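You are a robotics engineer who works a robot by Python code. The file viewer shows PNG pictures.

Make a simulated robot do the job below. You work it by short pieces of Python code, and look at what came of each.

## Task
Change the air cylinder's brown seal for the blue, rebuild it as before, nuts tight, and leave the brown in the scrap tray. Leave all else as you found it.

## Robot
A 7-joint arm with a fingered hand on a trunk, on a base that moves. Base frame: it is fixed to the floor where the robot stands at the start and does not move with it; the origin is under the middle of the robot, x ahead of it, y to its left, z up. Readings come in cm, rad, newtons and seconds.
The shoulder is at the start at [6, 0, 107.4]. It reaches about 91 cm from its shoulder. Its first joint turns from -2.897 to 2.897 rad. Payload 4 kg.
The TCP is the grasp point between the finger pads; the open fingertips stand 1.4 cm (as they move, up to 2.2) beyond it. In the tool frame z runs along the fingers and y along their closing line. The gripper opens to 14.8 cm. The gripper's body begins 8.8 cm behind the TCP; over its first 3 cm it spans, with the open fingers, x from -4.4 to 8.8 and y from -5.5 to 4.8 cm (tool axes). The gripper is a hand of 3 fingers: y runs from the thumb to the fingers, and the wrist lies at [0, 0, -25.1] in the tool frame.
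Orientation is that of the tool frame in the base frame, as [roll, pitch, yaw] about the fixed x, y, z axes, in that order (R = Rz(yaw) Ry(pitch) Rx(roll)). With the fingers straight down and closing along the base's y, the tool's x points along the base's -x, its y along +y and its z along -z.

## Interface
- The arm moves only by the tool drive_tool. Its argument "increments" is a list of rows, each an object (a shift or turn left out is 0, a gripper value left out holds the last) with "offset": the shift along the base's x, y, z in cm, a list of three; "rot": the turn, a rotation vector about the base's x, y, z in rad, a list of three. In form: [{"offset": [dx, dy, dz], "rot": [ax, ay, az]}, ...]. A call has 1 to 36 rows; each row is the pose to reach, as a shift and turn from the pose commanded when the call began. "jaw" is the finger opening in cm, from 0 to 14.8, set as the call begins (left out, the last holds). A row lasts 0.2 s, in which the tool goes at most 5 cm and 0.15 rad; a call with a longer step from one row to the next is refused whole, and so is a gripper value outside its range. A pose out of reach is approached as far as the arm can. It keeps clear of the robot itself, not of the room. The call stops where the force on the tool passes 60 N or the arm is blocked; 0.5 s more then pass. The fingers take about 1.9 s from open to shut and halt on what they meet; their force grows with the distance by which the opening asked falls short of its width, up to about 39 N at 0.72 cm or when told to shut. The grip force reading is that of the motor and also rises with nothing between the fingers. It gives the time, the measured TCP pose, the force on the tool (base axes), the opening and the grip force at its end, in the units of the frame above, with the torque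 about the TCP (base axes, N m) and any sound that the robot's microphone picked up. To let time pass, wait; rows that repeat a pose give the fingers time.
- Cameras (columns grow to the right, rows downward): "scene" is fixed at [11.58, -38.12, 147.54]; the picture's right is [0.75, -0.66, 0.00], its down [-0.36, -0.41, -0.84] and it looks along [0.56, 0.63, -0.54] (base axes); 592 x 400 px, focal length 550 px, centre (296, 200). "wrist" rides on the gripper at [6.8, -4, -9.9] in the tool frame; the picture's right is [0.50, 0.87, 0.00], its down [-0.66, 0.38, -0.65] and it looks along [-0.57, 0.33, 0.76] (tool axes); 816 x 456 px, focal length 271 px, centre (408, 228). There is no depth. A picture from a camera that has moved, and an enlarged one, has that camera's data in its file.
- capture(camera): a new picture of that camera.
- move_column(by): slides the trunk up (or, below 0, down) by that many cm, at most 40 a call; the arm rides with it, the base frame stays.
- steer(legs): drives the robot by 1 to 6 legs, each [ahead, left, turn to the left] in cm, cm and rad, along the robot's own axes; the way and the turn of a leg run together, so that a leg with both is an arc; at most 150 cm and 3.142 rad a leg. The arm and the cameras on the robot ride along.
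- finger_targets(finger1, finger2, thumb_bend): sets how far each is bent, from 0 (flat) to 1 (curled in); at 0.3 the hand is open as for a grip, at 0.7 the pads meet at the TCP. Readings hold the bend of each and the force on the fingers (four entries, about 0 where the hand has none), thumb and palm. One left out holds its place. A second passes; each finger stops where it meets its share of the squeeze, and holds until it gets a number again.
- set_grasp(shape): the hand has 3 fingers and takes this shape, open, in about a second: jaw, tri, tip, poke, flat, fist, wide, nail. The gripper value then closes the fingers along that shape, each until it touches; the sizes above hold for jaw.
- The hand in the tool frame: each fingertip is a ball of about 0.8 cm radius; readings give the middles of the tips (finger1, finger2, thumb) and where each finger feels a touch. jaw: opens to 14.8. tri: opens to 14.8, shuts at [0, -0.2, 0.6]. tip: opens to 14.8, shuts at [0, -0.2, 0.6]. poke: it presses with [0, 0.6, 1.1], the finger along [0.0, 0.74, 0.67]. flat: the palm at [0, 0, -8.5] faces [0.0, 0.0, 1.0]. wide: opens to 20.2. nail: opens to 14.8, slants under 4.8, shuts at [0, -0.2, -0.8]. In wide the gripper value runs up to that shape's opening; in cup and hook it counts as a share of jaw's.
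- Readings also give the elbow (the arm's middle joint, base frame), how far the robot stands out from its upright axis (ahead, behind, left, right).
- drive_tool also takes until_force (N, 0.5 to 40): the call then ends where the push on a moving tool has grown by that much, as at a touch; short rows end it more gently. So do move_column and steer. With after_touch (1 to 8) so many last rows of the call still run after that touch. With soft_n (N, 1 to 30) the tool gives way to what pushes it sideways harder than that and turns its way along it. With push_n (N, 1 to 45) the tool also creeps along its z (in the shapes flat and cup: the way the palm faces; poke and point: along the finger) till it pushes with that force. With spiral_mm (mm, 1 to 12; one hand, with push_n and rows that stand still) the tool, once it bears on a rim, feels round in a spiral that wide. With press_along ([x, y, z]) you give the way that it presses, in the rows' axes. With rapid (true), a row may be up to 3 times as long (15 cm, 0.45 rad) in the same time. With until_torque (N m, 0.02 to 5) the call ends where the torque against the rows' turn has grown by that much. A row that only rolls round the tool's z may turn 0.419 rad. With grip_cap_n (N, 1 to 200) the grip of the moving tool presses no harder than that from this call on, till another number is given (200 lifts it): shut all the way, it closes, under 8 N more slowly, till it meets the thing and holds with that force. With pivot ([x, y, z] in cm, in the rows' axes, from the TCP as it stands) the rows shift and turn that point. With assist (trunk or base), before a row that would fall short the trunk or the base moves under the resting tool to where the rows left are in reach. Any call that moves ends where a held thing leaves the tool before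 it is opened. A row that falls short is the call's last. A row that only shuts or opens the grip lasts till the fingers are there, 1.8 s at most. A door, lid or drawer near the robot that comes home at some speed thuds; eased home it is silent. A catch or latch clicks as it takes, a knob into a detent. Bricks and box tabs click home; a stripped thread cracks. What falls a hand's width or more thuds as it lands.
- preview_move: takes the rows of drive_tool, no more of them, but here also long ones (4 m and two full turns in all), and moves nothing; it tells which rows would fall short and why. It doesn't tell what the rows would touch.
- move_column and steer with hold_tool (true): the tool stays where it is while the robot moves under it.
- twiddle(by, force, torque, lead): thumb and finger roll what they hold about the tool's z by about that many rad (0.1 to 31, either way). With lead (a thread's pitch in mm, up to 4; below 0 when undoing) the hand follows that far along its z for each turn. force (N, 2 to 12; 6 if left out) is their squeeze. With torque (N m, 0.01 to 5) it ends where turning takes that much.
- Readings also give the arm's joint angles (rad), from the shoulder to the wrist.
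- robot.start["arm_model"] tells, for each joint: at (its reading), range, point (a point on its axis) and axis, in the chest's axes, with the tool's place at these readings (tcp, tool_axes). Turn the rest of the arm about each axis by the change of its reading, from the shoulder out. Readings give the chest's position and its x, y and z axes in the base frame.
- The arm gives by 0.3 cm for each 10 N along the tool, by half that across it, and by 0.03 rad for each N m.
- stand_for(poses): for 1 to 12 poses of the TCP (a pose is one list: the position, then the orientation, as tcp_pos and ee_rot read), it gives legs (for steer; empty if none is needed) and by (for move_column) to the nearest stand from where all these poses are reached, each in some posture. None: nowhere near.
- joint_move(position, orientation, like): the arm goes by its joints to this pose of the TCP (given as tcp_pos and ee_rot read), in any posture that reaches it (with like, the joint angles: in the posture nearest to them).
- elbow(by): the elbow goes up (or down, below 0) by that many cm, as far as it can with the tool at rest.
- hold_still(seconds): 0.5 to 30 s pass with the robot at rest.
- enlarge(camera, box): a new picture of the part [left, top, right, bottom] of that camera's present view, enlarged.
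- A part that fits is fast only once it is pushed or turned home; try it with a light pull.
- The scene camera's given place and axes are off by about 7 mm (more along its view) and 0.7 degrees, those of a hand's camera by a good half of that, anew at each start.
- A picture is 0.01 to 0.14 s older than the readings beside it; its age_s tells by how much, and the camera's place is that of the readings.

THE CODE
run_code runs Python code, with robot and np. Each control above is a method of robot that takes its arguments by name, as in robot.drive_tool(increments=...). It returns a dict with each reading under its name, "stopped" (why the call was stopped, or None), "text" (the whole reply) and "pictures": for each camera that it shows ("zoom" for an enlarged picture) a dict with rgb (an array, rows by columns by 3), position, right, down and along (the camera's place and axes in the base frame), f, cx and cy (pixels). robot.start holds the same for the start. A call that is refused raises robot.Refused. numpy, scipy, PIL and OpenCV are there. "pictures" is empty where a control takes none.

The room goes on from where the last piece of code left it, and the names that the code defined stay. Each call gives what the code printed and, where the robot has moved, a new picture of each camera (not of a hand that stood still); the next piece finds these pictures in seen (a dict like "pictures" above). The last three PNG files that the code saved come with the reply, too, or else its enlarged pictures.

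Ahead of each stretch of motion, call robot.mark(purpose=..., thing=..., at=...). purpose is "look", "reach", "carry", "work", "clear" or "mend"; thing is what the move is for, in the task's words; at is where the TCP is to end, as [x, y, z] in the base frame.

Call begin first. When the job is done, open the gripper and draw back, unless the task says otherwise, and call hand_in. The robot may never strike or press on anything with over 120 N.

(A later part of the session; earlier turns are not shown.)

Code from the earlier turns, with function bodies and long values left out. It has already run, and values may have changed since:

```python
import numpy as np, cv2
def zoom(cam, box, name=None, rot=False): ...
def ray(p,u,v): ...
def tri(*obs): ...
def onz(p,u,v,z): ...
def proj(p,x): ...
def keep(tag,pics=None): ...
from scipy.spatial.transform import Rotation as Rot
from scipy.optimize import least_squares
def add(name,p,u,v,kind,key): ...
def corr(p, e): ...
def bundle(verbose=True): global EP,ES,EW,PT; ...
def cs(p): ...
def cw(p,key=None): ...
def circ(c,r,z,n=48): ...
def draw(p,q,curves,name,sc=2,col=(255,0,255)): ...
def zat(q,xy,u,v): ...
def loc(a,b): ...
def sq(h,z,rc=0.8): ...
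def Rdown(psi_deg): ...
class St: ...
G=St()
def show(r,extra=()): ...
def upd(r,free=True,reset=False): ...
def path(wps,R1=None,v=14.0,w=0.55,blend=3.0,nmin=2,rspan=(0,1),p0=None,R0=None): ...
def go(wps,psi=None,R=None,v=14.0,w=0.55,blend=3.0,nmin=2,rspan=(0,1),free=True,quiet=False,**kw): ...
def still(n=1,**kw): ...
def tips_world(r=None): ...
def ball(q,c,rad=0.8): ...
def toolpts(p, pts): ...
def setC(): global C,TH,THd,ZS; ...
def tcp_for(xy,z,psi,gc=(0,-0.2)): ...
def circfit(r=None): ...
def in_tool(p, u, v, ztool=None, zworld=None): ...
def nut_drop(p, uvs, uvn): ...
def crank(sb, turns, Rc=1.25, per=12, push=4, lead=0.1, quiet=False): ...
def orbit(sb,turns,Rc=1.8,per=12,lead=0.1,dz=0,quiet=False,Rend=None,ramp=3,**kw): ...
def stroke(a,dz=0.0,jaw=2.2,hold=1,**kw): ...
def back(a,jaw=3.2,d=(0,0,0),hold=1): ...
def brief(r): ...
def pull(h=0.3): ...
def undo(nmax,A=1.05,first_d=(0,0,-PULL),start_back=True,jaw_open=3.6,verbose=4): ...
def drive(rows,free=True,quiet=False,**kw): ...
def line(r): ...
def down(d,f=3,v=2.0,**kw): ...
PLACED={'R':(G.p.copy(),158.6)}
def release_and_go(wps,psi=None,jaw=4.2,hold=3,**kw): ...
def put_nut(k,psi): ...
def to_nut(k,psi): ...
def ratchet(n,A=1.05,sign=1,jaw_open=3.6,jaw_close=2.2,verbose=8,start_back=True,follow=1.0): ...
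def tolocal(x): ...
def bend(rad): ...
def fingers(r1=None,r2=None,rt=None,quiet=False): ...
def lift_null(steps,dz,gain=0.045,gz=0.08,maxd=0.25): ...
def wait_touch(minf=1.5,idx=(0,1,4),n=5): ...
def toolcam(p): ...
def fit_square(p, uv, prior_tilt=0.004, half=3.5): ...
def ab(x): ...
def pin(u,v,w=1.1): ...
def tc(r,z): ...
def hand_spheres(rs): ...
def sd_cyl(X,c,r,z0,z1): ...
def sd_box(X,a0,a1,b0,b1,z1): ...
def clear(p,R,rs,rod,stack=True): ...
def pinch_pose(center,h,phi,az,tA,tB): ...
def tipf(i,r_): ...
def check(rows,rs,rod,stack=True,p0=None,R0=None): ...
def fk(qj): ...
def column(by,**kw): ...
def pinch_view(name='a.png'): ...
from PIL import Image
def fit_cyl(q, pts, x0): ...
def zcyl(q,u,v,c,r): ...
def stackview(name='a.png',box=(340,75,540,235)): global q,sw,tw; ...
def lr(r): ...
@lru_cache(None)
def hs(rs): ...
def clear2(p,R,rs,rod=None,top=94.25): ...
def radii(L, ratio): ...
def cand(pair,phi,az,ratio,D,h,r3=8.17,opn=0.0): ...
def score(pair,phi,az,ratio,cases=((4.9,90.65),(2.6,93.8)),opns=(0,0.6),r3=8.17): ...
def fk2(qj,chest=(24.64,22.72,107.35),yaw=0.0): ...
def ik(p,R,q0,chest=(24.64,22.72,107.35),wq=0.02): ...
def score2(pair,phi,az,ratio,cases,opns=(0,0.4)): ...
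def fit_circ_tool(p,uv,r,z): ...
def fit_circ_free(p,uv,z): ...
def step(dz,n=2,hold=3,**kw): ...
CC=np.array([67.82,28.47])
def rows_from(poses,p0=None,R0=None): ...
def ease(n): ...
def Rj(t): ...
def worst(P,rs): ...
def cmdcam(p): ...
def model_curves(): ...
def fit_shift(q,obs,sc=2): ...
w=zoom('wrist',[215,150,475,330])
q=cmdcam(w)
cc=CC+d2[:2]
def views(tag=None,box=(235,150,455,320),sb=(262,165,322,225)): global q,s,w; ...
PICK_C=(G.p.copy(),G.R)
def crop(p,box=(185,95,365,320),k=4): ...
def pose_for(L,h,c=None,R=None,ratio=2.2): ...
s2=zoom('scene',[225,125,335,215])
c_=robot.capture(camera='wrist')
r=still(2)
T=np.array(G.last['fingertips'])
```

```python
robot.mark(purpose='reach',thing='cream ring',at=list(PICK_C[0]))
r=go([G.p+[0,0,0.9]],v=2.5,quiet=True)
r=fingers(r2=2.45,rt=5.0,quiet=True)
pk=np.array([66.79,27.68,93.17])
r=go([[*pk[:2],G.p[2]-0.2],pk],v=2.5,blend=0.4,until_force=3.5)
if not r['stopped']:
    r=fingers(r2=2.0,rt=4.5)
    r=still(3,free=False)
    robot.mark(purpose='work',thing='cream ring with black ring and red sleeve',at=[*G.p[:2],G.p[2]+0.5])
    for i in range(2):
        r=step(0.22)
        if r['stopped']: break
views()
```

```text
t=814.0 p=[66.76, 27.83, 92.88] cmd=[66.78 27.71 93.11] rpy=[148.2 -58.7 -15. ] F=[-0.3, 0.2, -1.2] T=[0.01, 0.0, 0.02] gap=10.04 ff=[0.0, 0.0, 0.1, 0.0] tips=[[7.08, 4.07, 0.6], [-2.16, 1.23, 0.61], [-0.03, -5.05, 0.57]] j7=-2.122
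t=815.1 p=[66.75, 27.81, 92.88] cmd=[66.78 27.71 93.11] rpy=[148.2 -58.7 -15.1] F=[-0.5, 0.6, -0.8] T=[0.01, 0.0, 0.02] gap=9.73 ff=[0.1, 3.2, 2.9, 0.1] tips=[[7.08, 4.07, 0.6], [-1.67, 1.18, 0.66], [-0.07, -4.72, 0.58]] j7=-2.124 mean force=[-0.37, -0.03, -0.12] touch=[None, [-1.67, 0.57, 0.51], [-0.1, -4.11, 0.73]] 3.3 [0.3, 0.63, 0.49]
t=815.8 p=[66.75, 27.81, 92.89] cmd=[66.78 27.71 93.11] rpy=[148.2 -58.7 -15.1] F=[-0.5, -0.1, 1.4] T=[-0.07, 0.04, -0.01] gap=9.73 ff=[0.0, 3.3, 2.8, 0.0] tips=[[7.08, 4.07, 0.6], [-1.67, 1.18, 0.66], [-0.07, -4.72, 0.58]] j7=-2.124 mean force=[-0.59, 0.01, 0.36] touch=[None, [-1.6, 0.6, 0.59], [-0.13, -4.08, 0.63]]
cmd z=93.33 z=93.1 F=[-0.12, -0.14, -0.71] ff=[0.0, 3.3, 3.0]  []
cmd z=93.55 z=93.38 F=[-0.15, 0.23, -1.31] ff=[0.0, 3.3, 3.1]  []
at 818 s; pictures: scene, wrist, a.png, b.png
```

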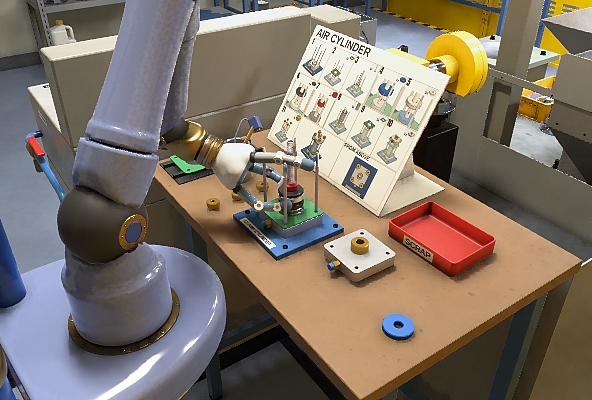

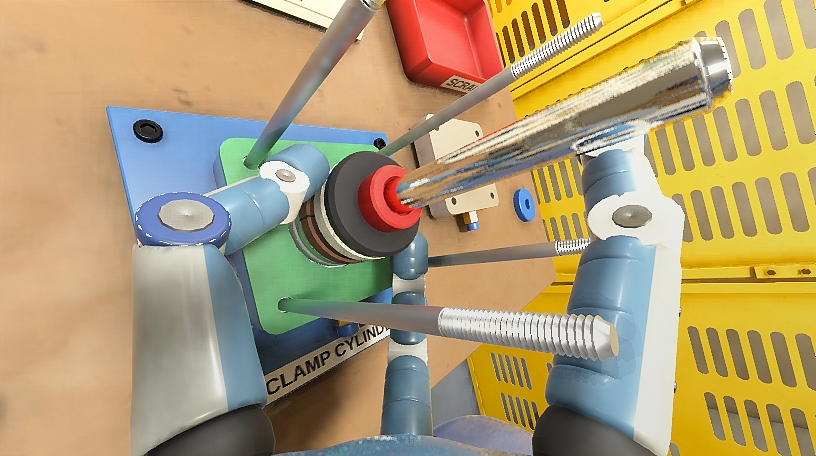

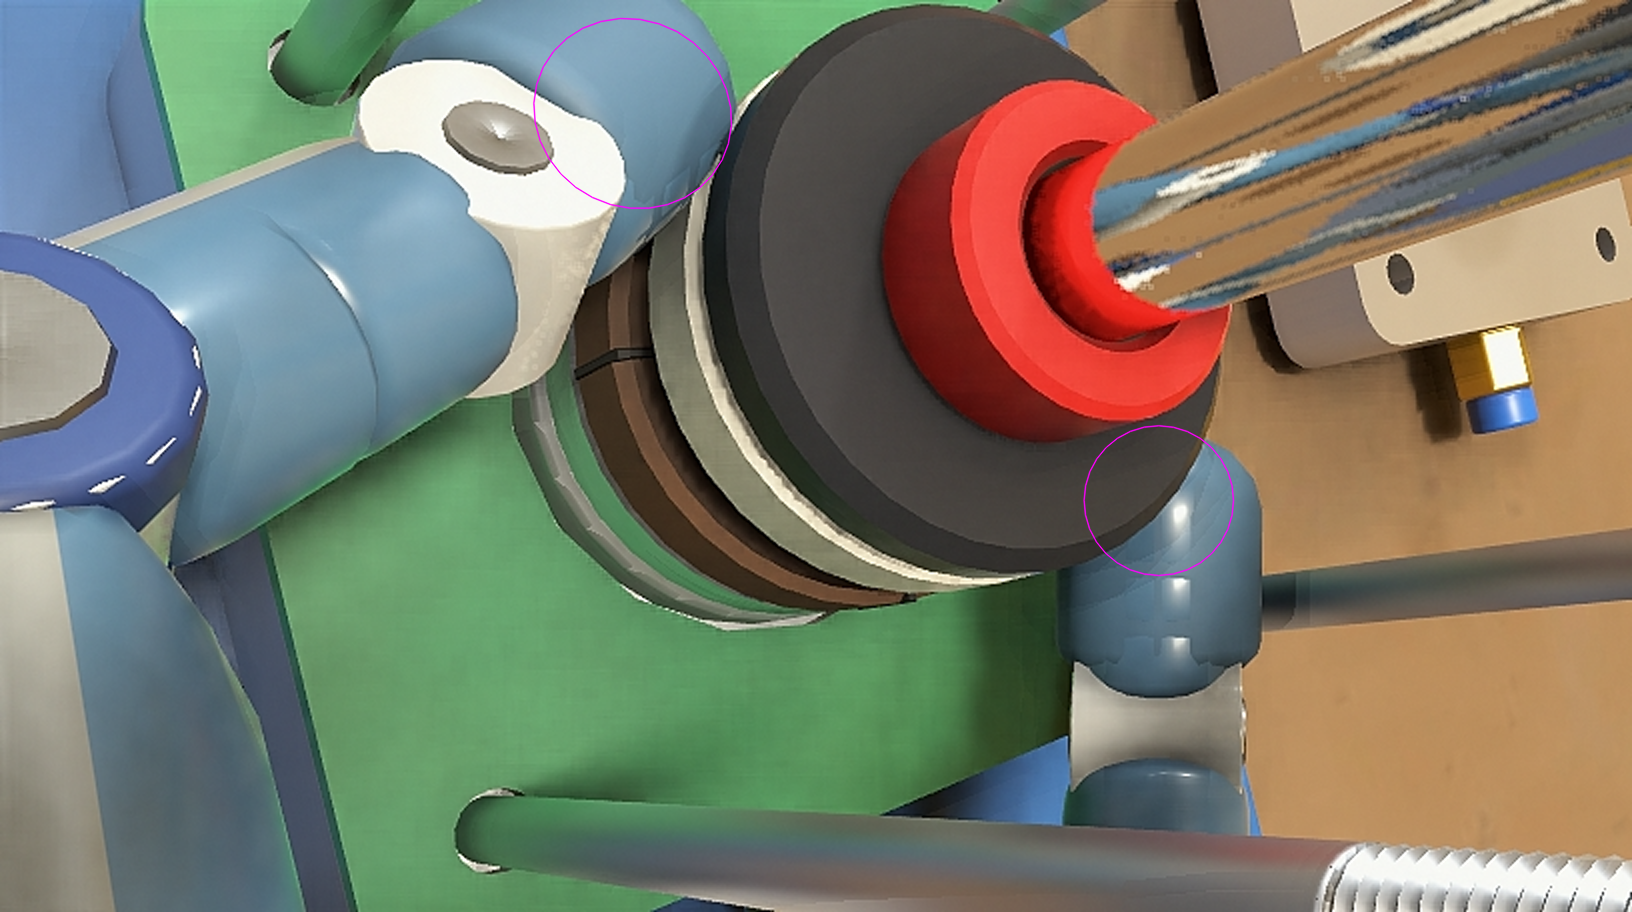

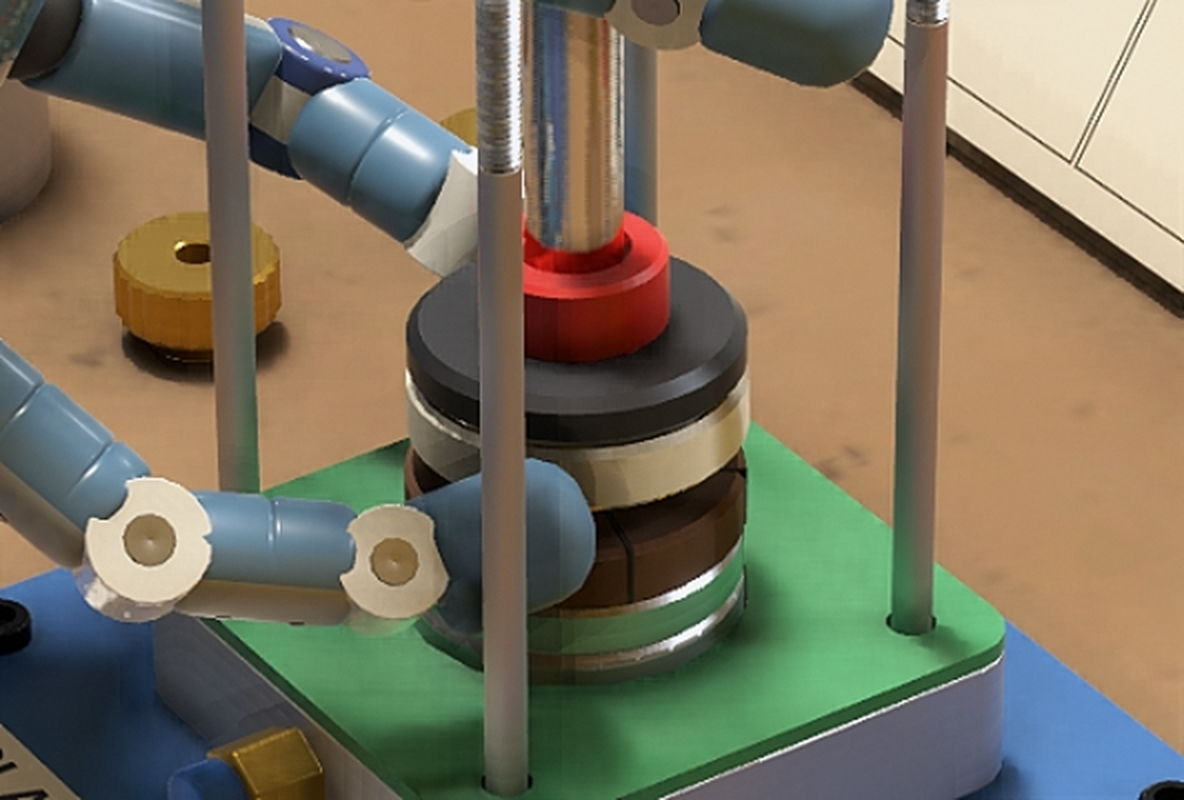

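```python
grp_ref=dict(w=w,p=G.p.copy(),R=G.R,tips=G.last['fingertips'])
SP=loc(-8.5,20.5);print(SP)
robot.mark(purpose='carry',thing='cream ring with black ring and red sleeve',at=[*SP,87.6])
r=go([G.p+[0,0,9.0]],v=2.5,free=False,until_force=2.5)
r=still(2,free=False)
views(sb=(255,125,335,205))
```

```text
[61.83 49.84]
t=822.4 p=[66.77, 27.65, 102.32] cmd=[ 66.78  27.71 102.55] rpy=[148.2 -58.7 -15.1] F=[0.1, -0.4, -1.6] T=[0.02, 0.01, -0.01] gap=9.74 ff=[0.0, 3.1, 3.2, 0.0] tips=[[7.08, 4.07, 0.6], [-1.73, 1.12, 0.61], [-0.07, -4.72, 0.58]] j7=-2.449 touch=[None, [-1.59, 0.45, 0.61], [-0.04, -4.13, 0.67]]
t=822.9 p=[66.78, 27.65, 102.32] cmd=[ 66.78  27.71 102.55] rpy=[148.2 -58.7 -15.1] F=[-0.6, -0.2, -1.5] T=[-0.02, 0.02, -0.02] gap=9.74 ff=[0.0, 3.1, 3.0, 0.0] tips=[[7.08, 4.07, 0.6], [-1.73, 1.12, 0.61], [-0.07, -4.72, 0.58]] j7=-2.449 mean force=[-0.31, -0.05, -1.17] touch=[None, [-1.5, 0.51, 0.56], [-0.08, -4.12, 0.59]]
at 823 s; pictures: scene, wrist, a.png, b.png
```

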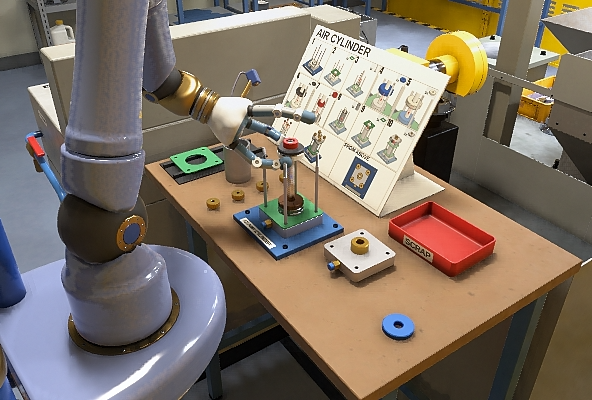

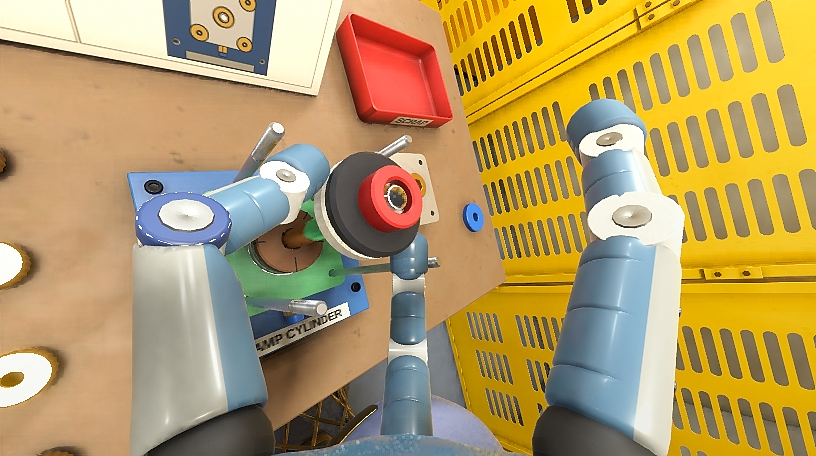

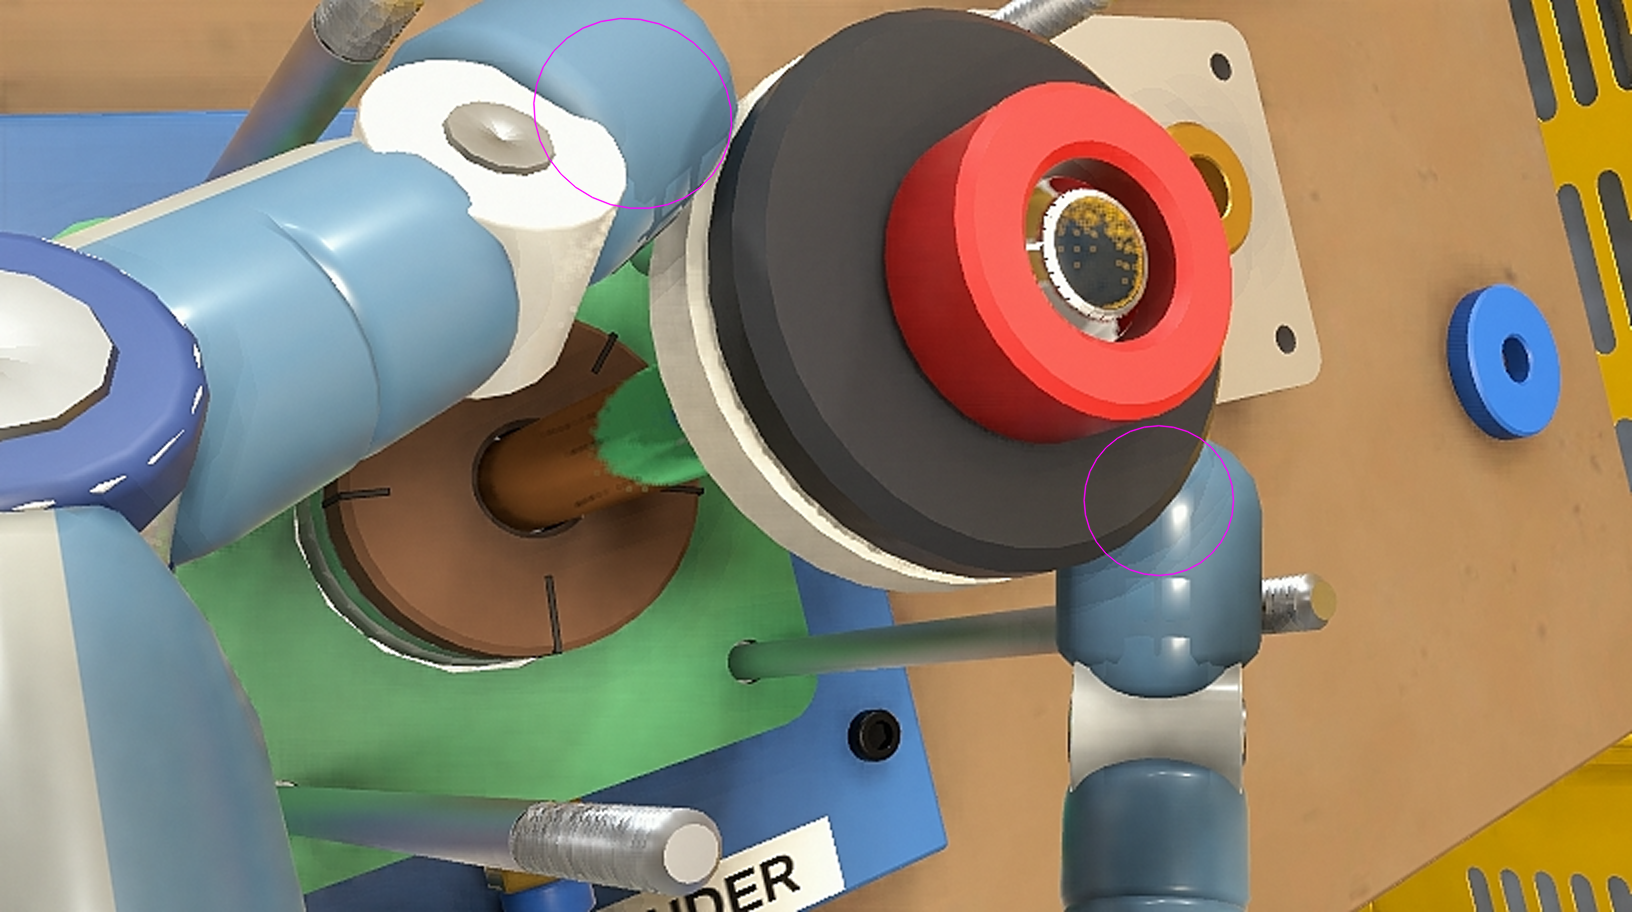

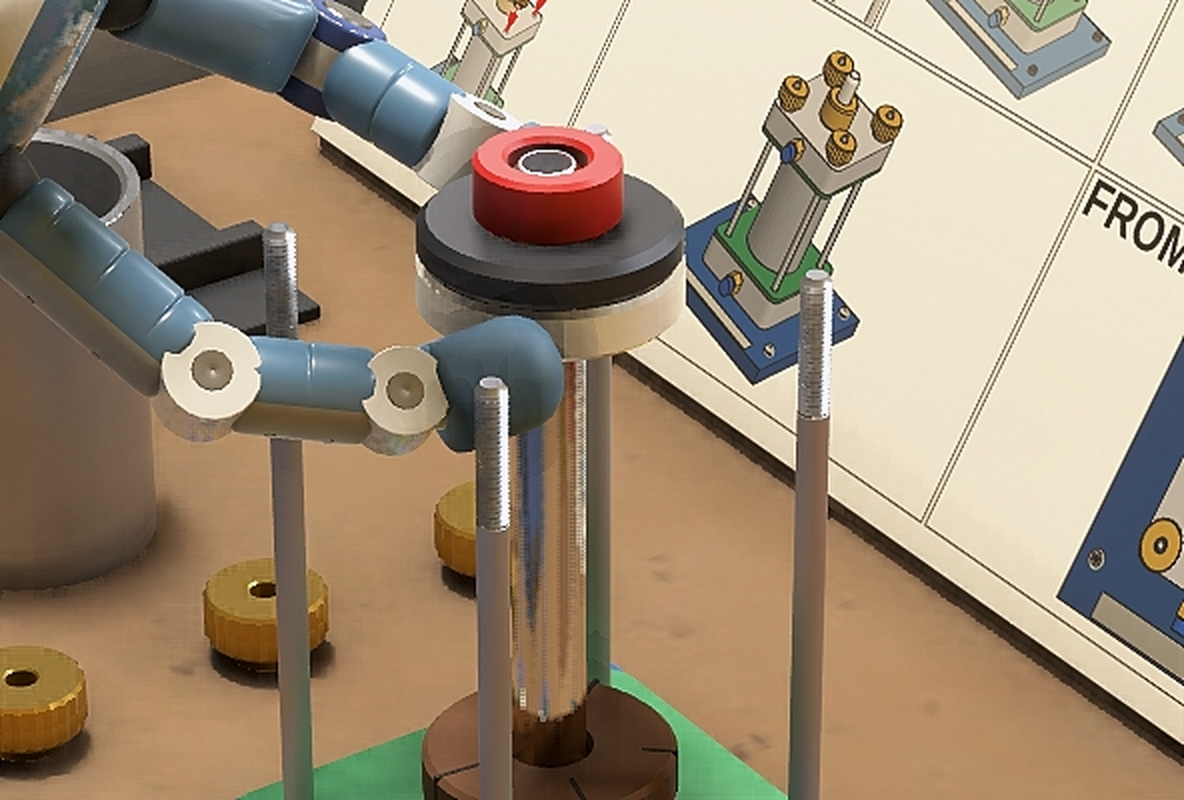

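```python
def fit_ring3d(q,sets,x0):
    # sets: (uv list, radius, height above cream bottom); unknown centre xyz and two tilts
    def res(x):
        Rr=Rot.from_rotvec([x[3],x[4],0]);o=[]
        n=Rr.apply([0,0,1.])
        for uv,r,h in sets:
            c0=x[:3]+h*n
            for u,v in uv:
                p0,d=ray(q,u/2,v/2);t=((c0-p0)@n)/(d@n);o.append(np.linalg.norm(p0+t*d-c0)-r)
        return o
    s=least_squares(res,[*x0,0,0]);return s.x,np.abs(s.fun).max()
sets=[([(651,290),(668,400),(710,482),(790,553),(880,585)],2.45,0.0),
      ([(766,230),(790,370),(880,495),(1000,545),(1100,533),(830,62),(900,28),(1000,38)],2.15,1.8),
      ([(973,220),(1000,335),(1120,403),(1205,362),(1231,290),(1070,90),(1000,125),(1150,118)],1.17,3.0)]
x,e=fit_ring3d(q,sets,[*cc,100.8]);print(x[:3],np.degrees(x[3:]),e)
T=[G.p+G.R.apply(t) for t in (np.array([-1.70,1.10,0.62]),np.array([-0.05,-4.70,0.6]))];print([t-x[:3] for t in T])
u=(T[1]-T[0]);u/=np.linalg.norm(u);f=np.cross(u,[0,0,1.]);print('forward dir',f,'ring centre ahead of pinch line',(x[:3]-T[0])@f)
TT=[G.p+G.R.apply(t) for t in (np.array([-1.58,0.52,0.58]),np.array([-0.07,-4.12,0.63]))];print([t-x[:3] for t in TT],(x[:3]-(TT[0]+TT[1])/2)@f)
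```

```text
[ 67.92  28.66 100.99] [-6.75 -0.41] 0.12387209449172865
[array([-2.35, -1.93,  0.13]), array([ 2.26,  1.95, -0.02])]
forward dir [ 0.64 -0.77  0.  ] ring centre ahead of pinch line 0.03493353843111703
[array([-1.93, -1.51,  0.1 ]), array([1.89, 1.52, 0.1 ])] 0.018300346470315993
at 823 s; pictures: none, as the robot has not moved
```

```python
GRP_TOP=dict(w=w,p=G.p.copy(),R=G.R)
off=np.array([1.08,0.85])
PERCH=np.array(PLACED['F'][0][:2])
pP=np.r_[PERCH-off,G.p[2]-100.9+86.72]
print(pP,{k:v for k,v in clear2(pP,G.R,(8.17,2.05,4.7)).items() if v[0]<4})
robot.mark(purpose='carry',thing='cream ring with black ring and red sleeve',at=list(pP))
r=go([G.p+[0,0,3.6]],v=2.5,free=False,until_force=2.5)
w=zoom('wrist',[235,150,455,320]);Image.fromarray(w['rgb']).resize((1632,912),Image.LANCZOS).save('a.png')
rows=path([G.p+[0,0,0.6],[*(G.p[:2]*0.25+0.75*pP[:2]),G.p[2]+0.4],[*pP[:2],101],pP+[0,0,3.0]],v=7,blend=[0.6,3,3])
P=[(G.p+x['offset'],G.R) for x in rows];print(len(rows),worst(P,(8.17,2.05,4.7)),robot.preview_move(increments=rows)['text'][:80])
print(np.abs(w['rgb'].astype(int)[60:200,380:470]-GRP_TOP['w']['rgb'][60:200,380:470]).mean())
```

```text
[58.44 42.64 88.37] {'table': (0.28, 'f1l1'), 'plate': (3.86, 'f1l2'), 'nuts': (0.91, 'f1l2')}
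t=825.1 p=[66.61, 27.54, 106.0] cmd=[ 66.78  27.71 106.15] rpy=[148.2 -58.7 -15. ] F=[0.4, 0.4, -0.6] T=[-0.04, -0.01, 0.01] gap=9.74 ff=[0.0, 3.3, 3.3, 0.0] tips=[[7.08, 4.07, 0.6], [-1.73, 1.12, 0.61], [-0.07, -4.72, 0.58]] j7=-2.583 touch=[None, [-1.59, 0.47, 0.52], [-0.1, -4.13, 0.73]]
21 {'rod': (1.88, 'f1l2'), 'nuts': (2.67, 'f1l2'), 'ties': (2.84, 'f1l2')} every row is in reach
fingertips at the last pose, as now bent (base frame): [[5
7.468730158730159
at 825 s; pictures: scene, wrist, a.png
```

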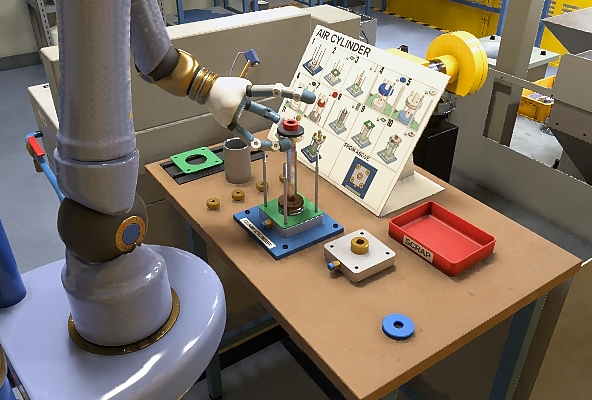

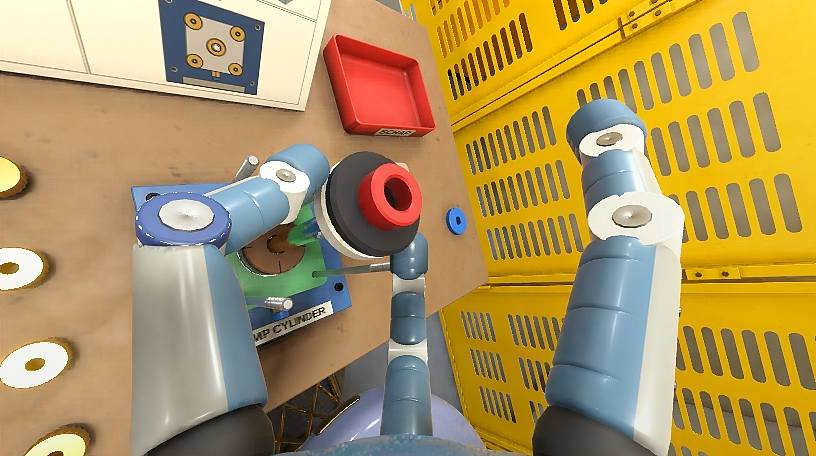

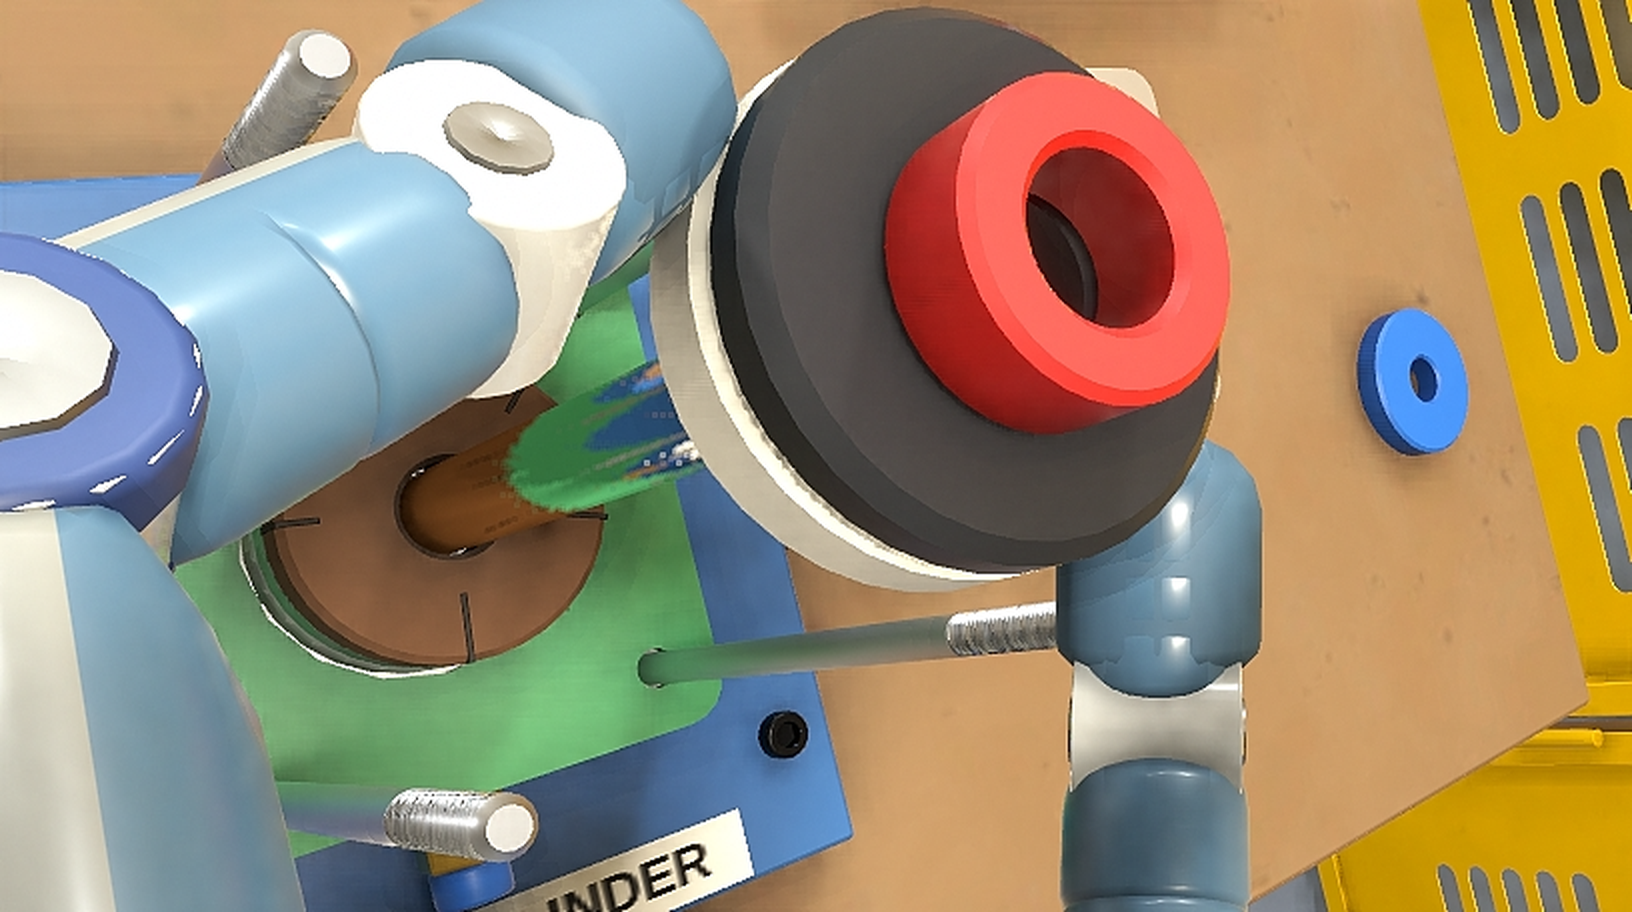

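```python
rows=path([G.p+[0,0,0.6],[*(G.p[:2]*0.25+0.75*pP[:2]),G.p[2]+0.4],[*pP[:2],101],pP+[0,0,5.5]],v=7,blend=[0.6,3,3])
r=drive(rows,free=True)
w=zoom('wrist',[235,150,455,320]);q=cmdcam(w)
draw(w,q,[circ(PERCH,1.1,86.7),circ(PERCH,0.32,86.7)],'a.png',2)
s=zoom('scene',[180,140,260,220]);draw(s,cs(s),[circ(PERCH,1.1,86.7),circ(G.p[:2]+off,2.45,86.7+5.5)],'b.png',2)
```

```text
t=829.6 p=[58.43, 42.56, 93.82] cmd=[58.43 42.62 93.86] rpy=[147.9 -58.9 -14.7] F=[0.6, -0.2, -1.8] T=[-0.05, 0.02, -0.04] gap=9.74 ff=[0.1, 3.0, 3.0, 0.0] tips=[[7.08, 4.07, 0.6], [-1.73, 1.12, 0.61], [-0.07, -4.72, 0.58]] j7=-2.096 touch=[None, [-1.61, 0.52, 0.58], [-0.15, -4.1, 0.71]]
at 830 s; pictures: scene, wrist, a.png, b.png
```

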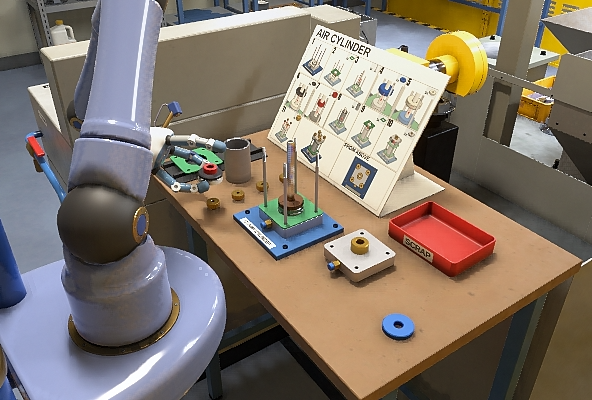

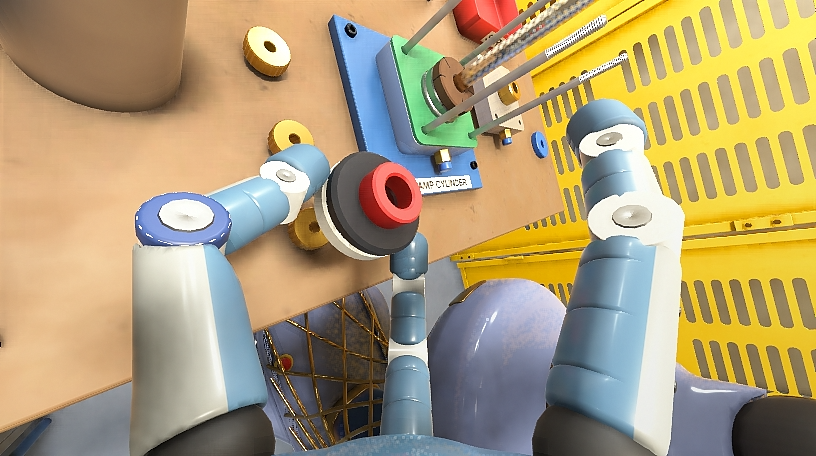

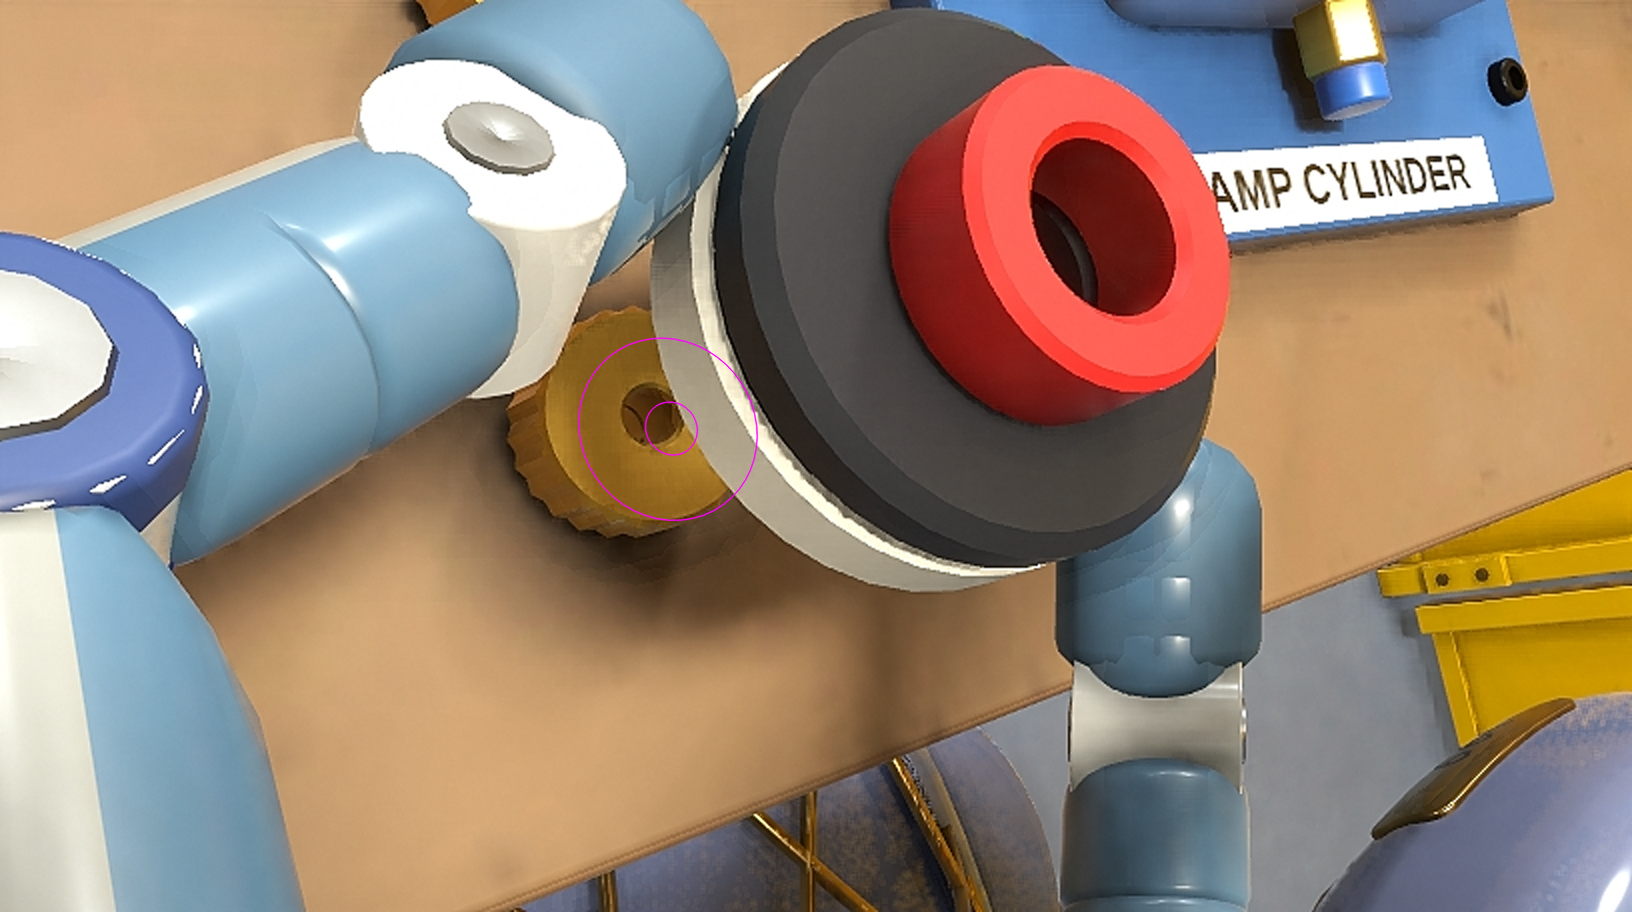

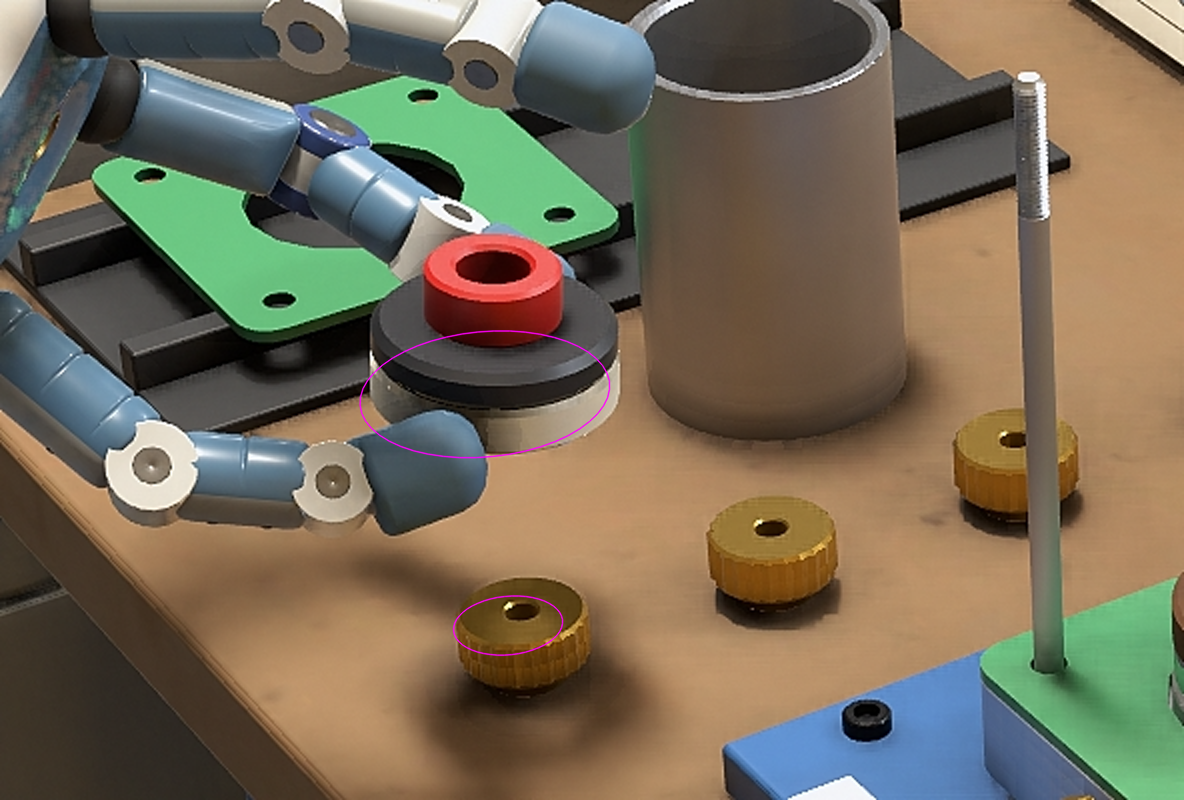

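```python
nb=onz(q,652/2,414/2,86.75);ns=onz(cs(s),521/2,610/2,86.75);print(nb,ns,tri((q,652/2,414/2),(cs(s),521/2,610/2)))
tg=np.r_[nb[:2]-np.array([1.14,0.95]),88.0]
print(tg)
r=go([[*tg[:2],90.5],[*tg[:2],89.3]],v=5,blend=1,quiet=True)
r=go([tg],v=1.2,free=False,until_force=2.2)
r=still(2,free=False)
w=zoom('wrist',[235,150,455,320]);q=cmdcam(w);Image.fromarray(w['rgb']).resize((1632,912),Image.LANCZOS).save('a.png')
s=zoom('scene',[180,165,245,225]);Image.fromarray(s['rgb']).resize((1184,800),Image.LANCZOS).save('b.png')
```

```text
[59.74 43.68 86.75] [59.99 43.71 86.75] (array([59.83, 43.65, 86.8 ]), [0.11, 0.11])
[58.6  42.73 88.  ]
t=832.3 p=[58.44, 42.74, 88.45] cmd=[58.6  42.73 88.45] rpy=[147.8 -58.8 -14.9] F=[0.3, 0.1, 0.9] T=[0.0, 0.02, 0.0] gap=9.82 ff=[0.0, 0.9, 0.8, 0.0] tips=[[7.08, 4.07, 0.6], [-2.11, 1.07, 0.73], [-0.05, -4.8, 0.51]] j7=-2.0 touch=[None, [-1.91, 0.38, 0.6], [-0.18, -4.12, 0.71]] STOP:stopped in row 5: the force on the tool changed by as much as was asked; the commanded pos
t=832.9 p=[58.57, 42.7, 88.54] cmd=[58.6  42.73 88.45] rpy=[147.9 -58.9 -14.8] F=[0.2, -0.1, -1.3] T=[0.0, 0.0, -0.02] gap=9.73 ff=[0.0, 1.9, 2.1, 0.0] tips=[[7.08, 4.07, 0.6], [-2.13, 1.08, 0.54], [-0.01, -4.73, 0.64]] j7=-2.0 mean force=[0.15, -0.16, -0.26] touch=[None, [-1.88, 0.5, 0.72], [-0.05, -4.03, 0.74]]
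at 833 s; pictures: scene, wrist, a.png, b.png
```

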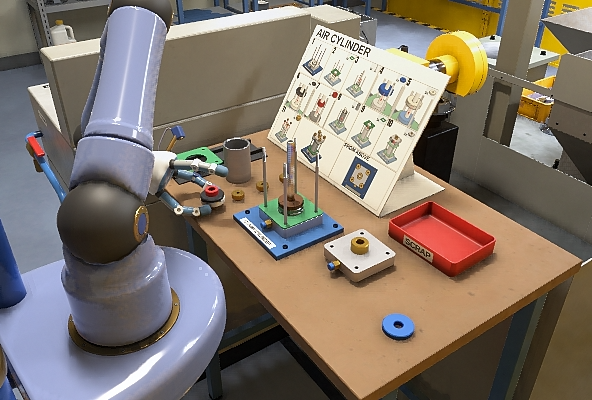

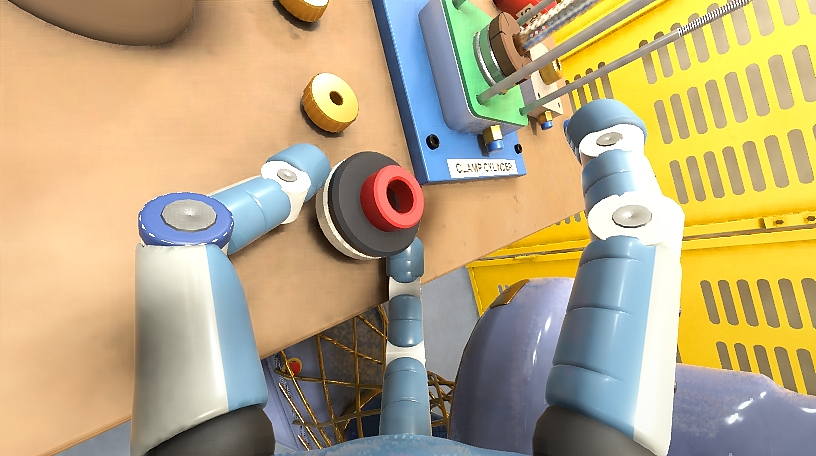

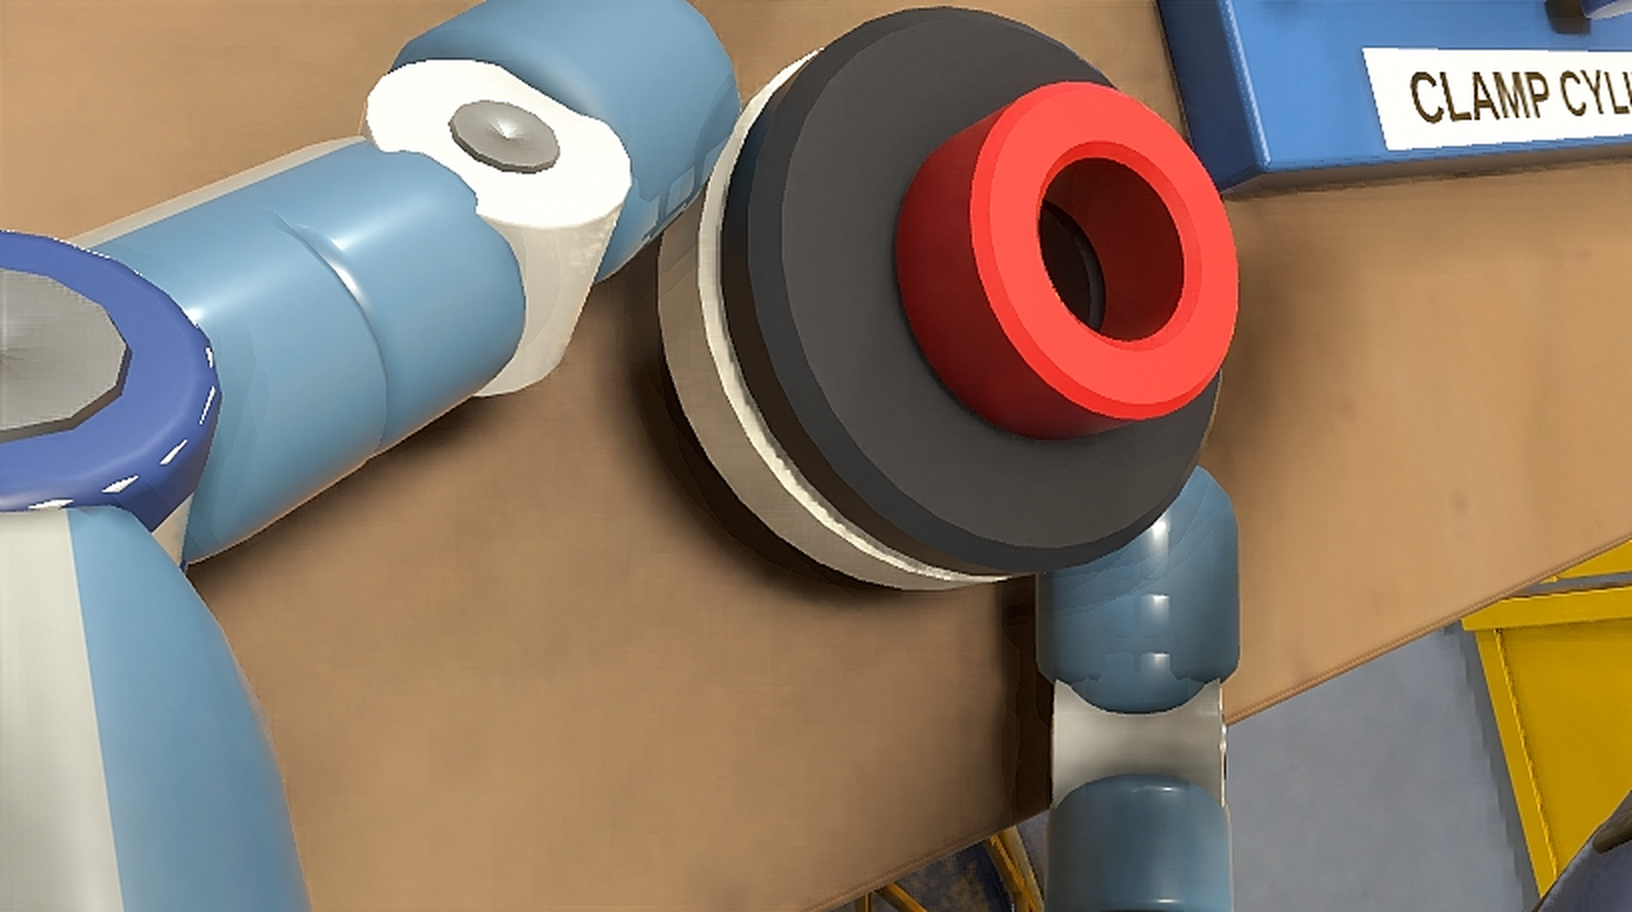

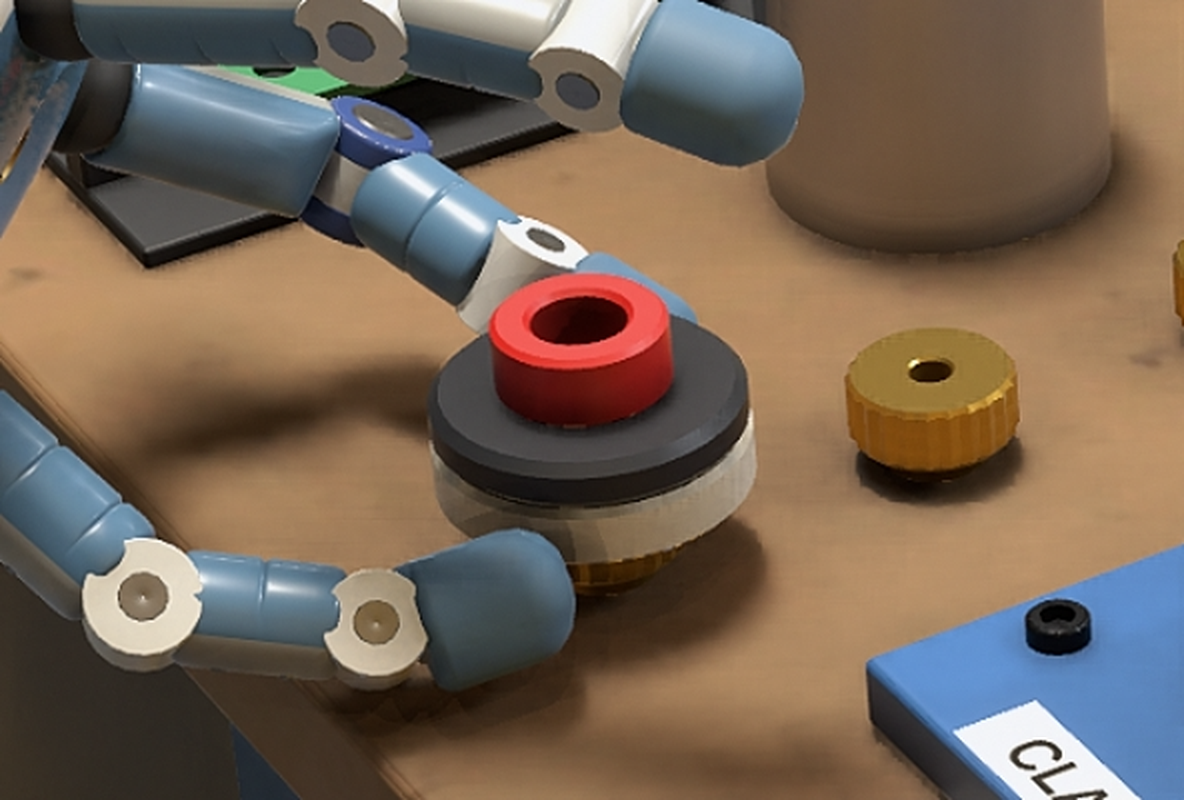

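```python
PERCH_P=(G.p.copy(),G.R)
robot.mark(purpose='clear',thing='cream ring with black ring and red sleeve',at=[*G.p[:2],93])
r=fingers(r2=2.75,rt=5.35)
s=zoom('scene',[180,165,245,225]);Image.fromarray(s['rgb']).resize((1184,800),Image.LANCZOS).save('b.png')
w=zoom('wrist',[235,150,455,320]);Image.fromarray(w['rgb']).resize((1632,912),Image.LANCZOS).save('a.png');PERCH_W=w
res=[]
for phi in (58,60,62,64):
    for az in np.arange(-55,-46,1.0):
        for ratio in (2.0,2.2,2.5):
            m,w_=score((2,1),phi,az,ratio,cases=((4.9,90.7),),opns=(0,0.35));res.append((m,phi,float(az),round(ratio,2),w_))
res.sort(key=lambda x:-x[0])
for x in res[:5]: print(x)
print(score((2,1),64,-51,2.2,cases=((4.9,90.7),),opns=(0,0.35)))
```

```text
t=833.7 p=[58.57, 42.68, 88.56] cmd=[58.6  42.73 88.45] rpy=[147.9 -58.9 -14.8] F=[-0.1, 0.2, 0.1] T=[0.0, 0.0, -0.02] gap=10.44 ff=[0.1, 0.1, 0.1, 0.0] tips=[[7.08, 4.07, 0.6], [-2.38, 1.46, 0.53], [-0.02, -5.57, 0.59]] j7=-2.0 mean force=[0.05, 0.03, 0.13] 0.2 [0.3, 0.59, 0.44]
(0.25, 62, -49.0, 2.2, ('block', 'f1l1', 4.9, 0.35))
(0.23, 62, -50.0, 2.2, ('ties', 'palm', 4.9, 0))
(0.23, 64, -54.0, 2.0, ('block', 'f1l1', 4.9, 0.35))
(0.22, 64, -53.0, 2.0, ('block', 'f1l1', 4.9, 0.35))
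(0.22, 64, -52.0, 2.0, ('block', 'f1l1', 4.9, 0.35))
(0.17, ('block', 'f1l1', 4.9, 0.35))
at 834 s; pictures: scene, wrist, b.png, a.png
```

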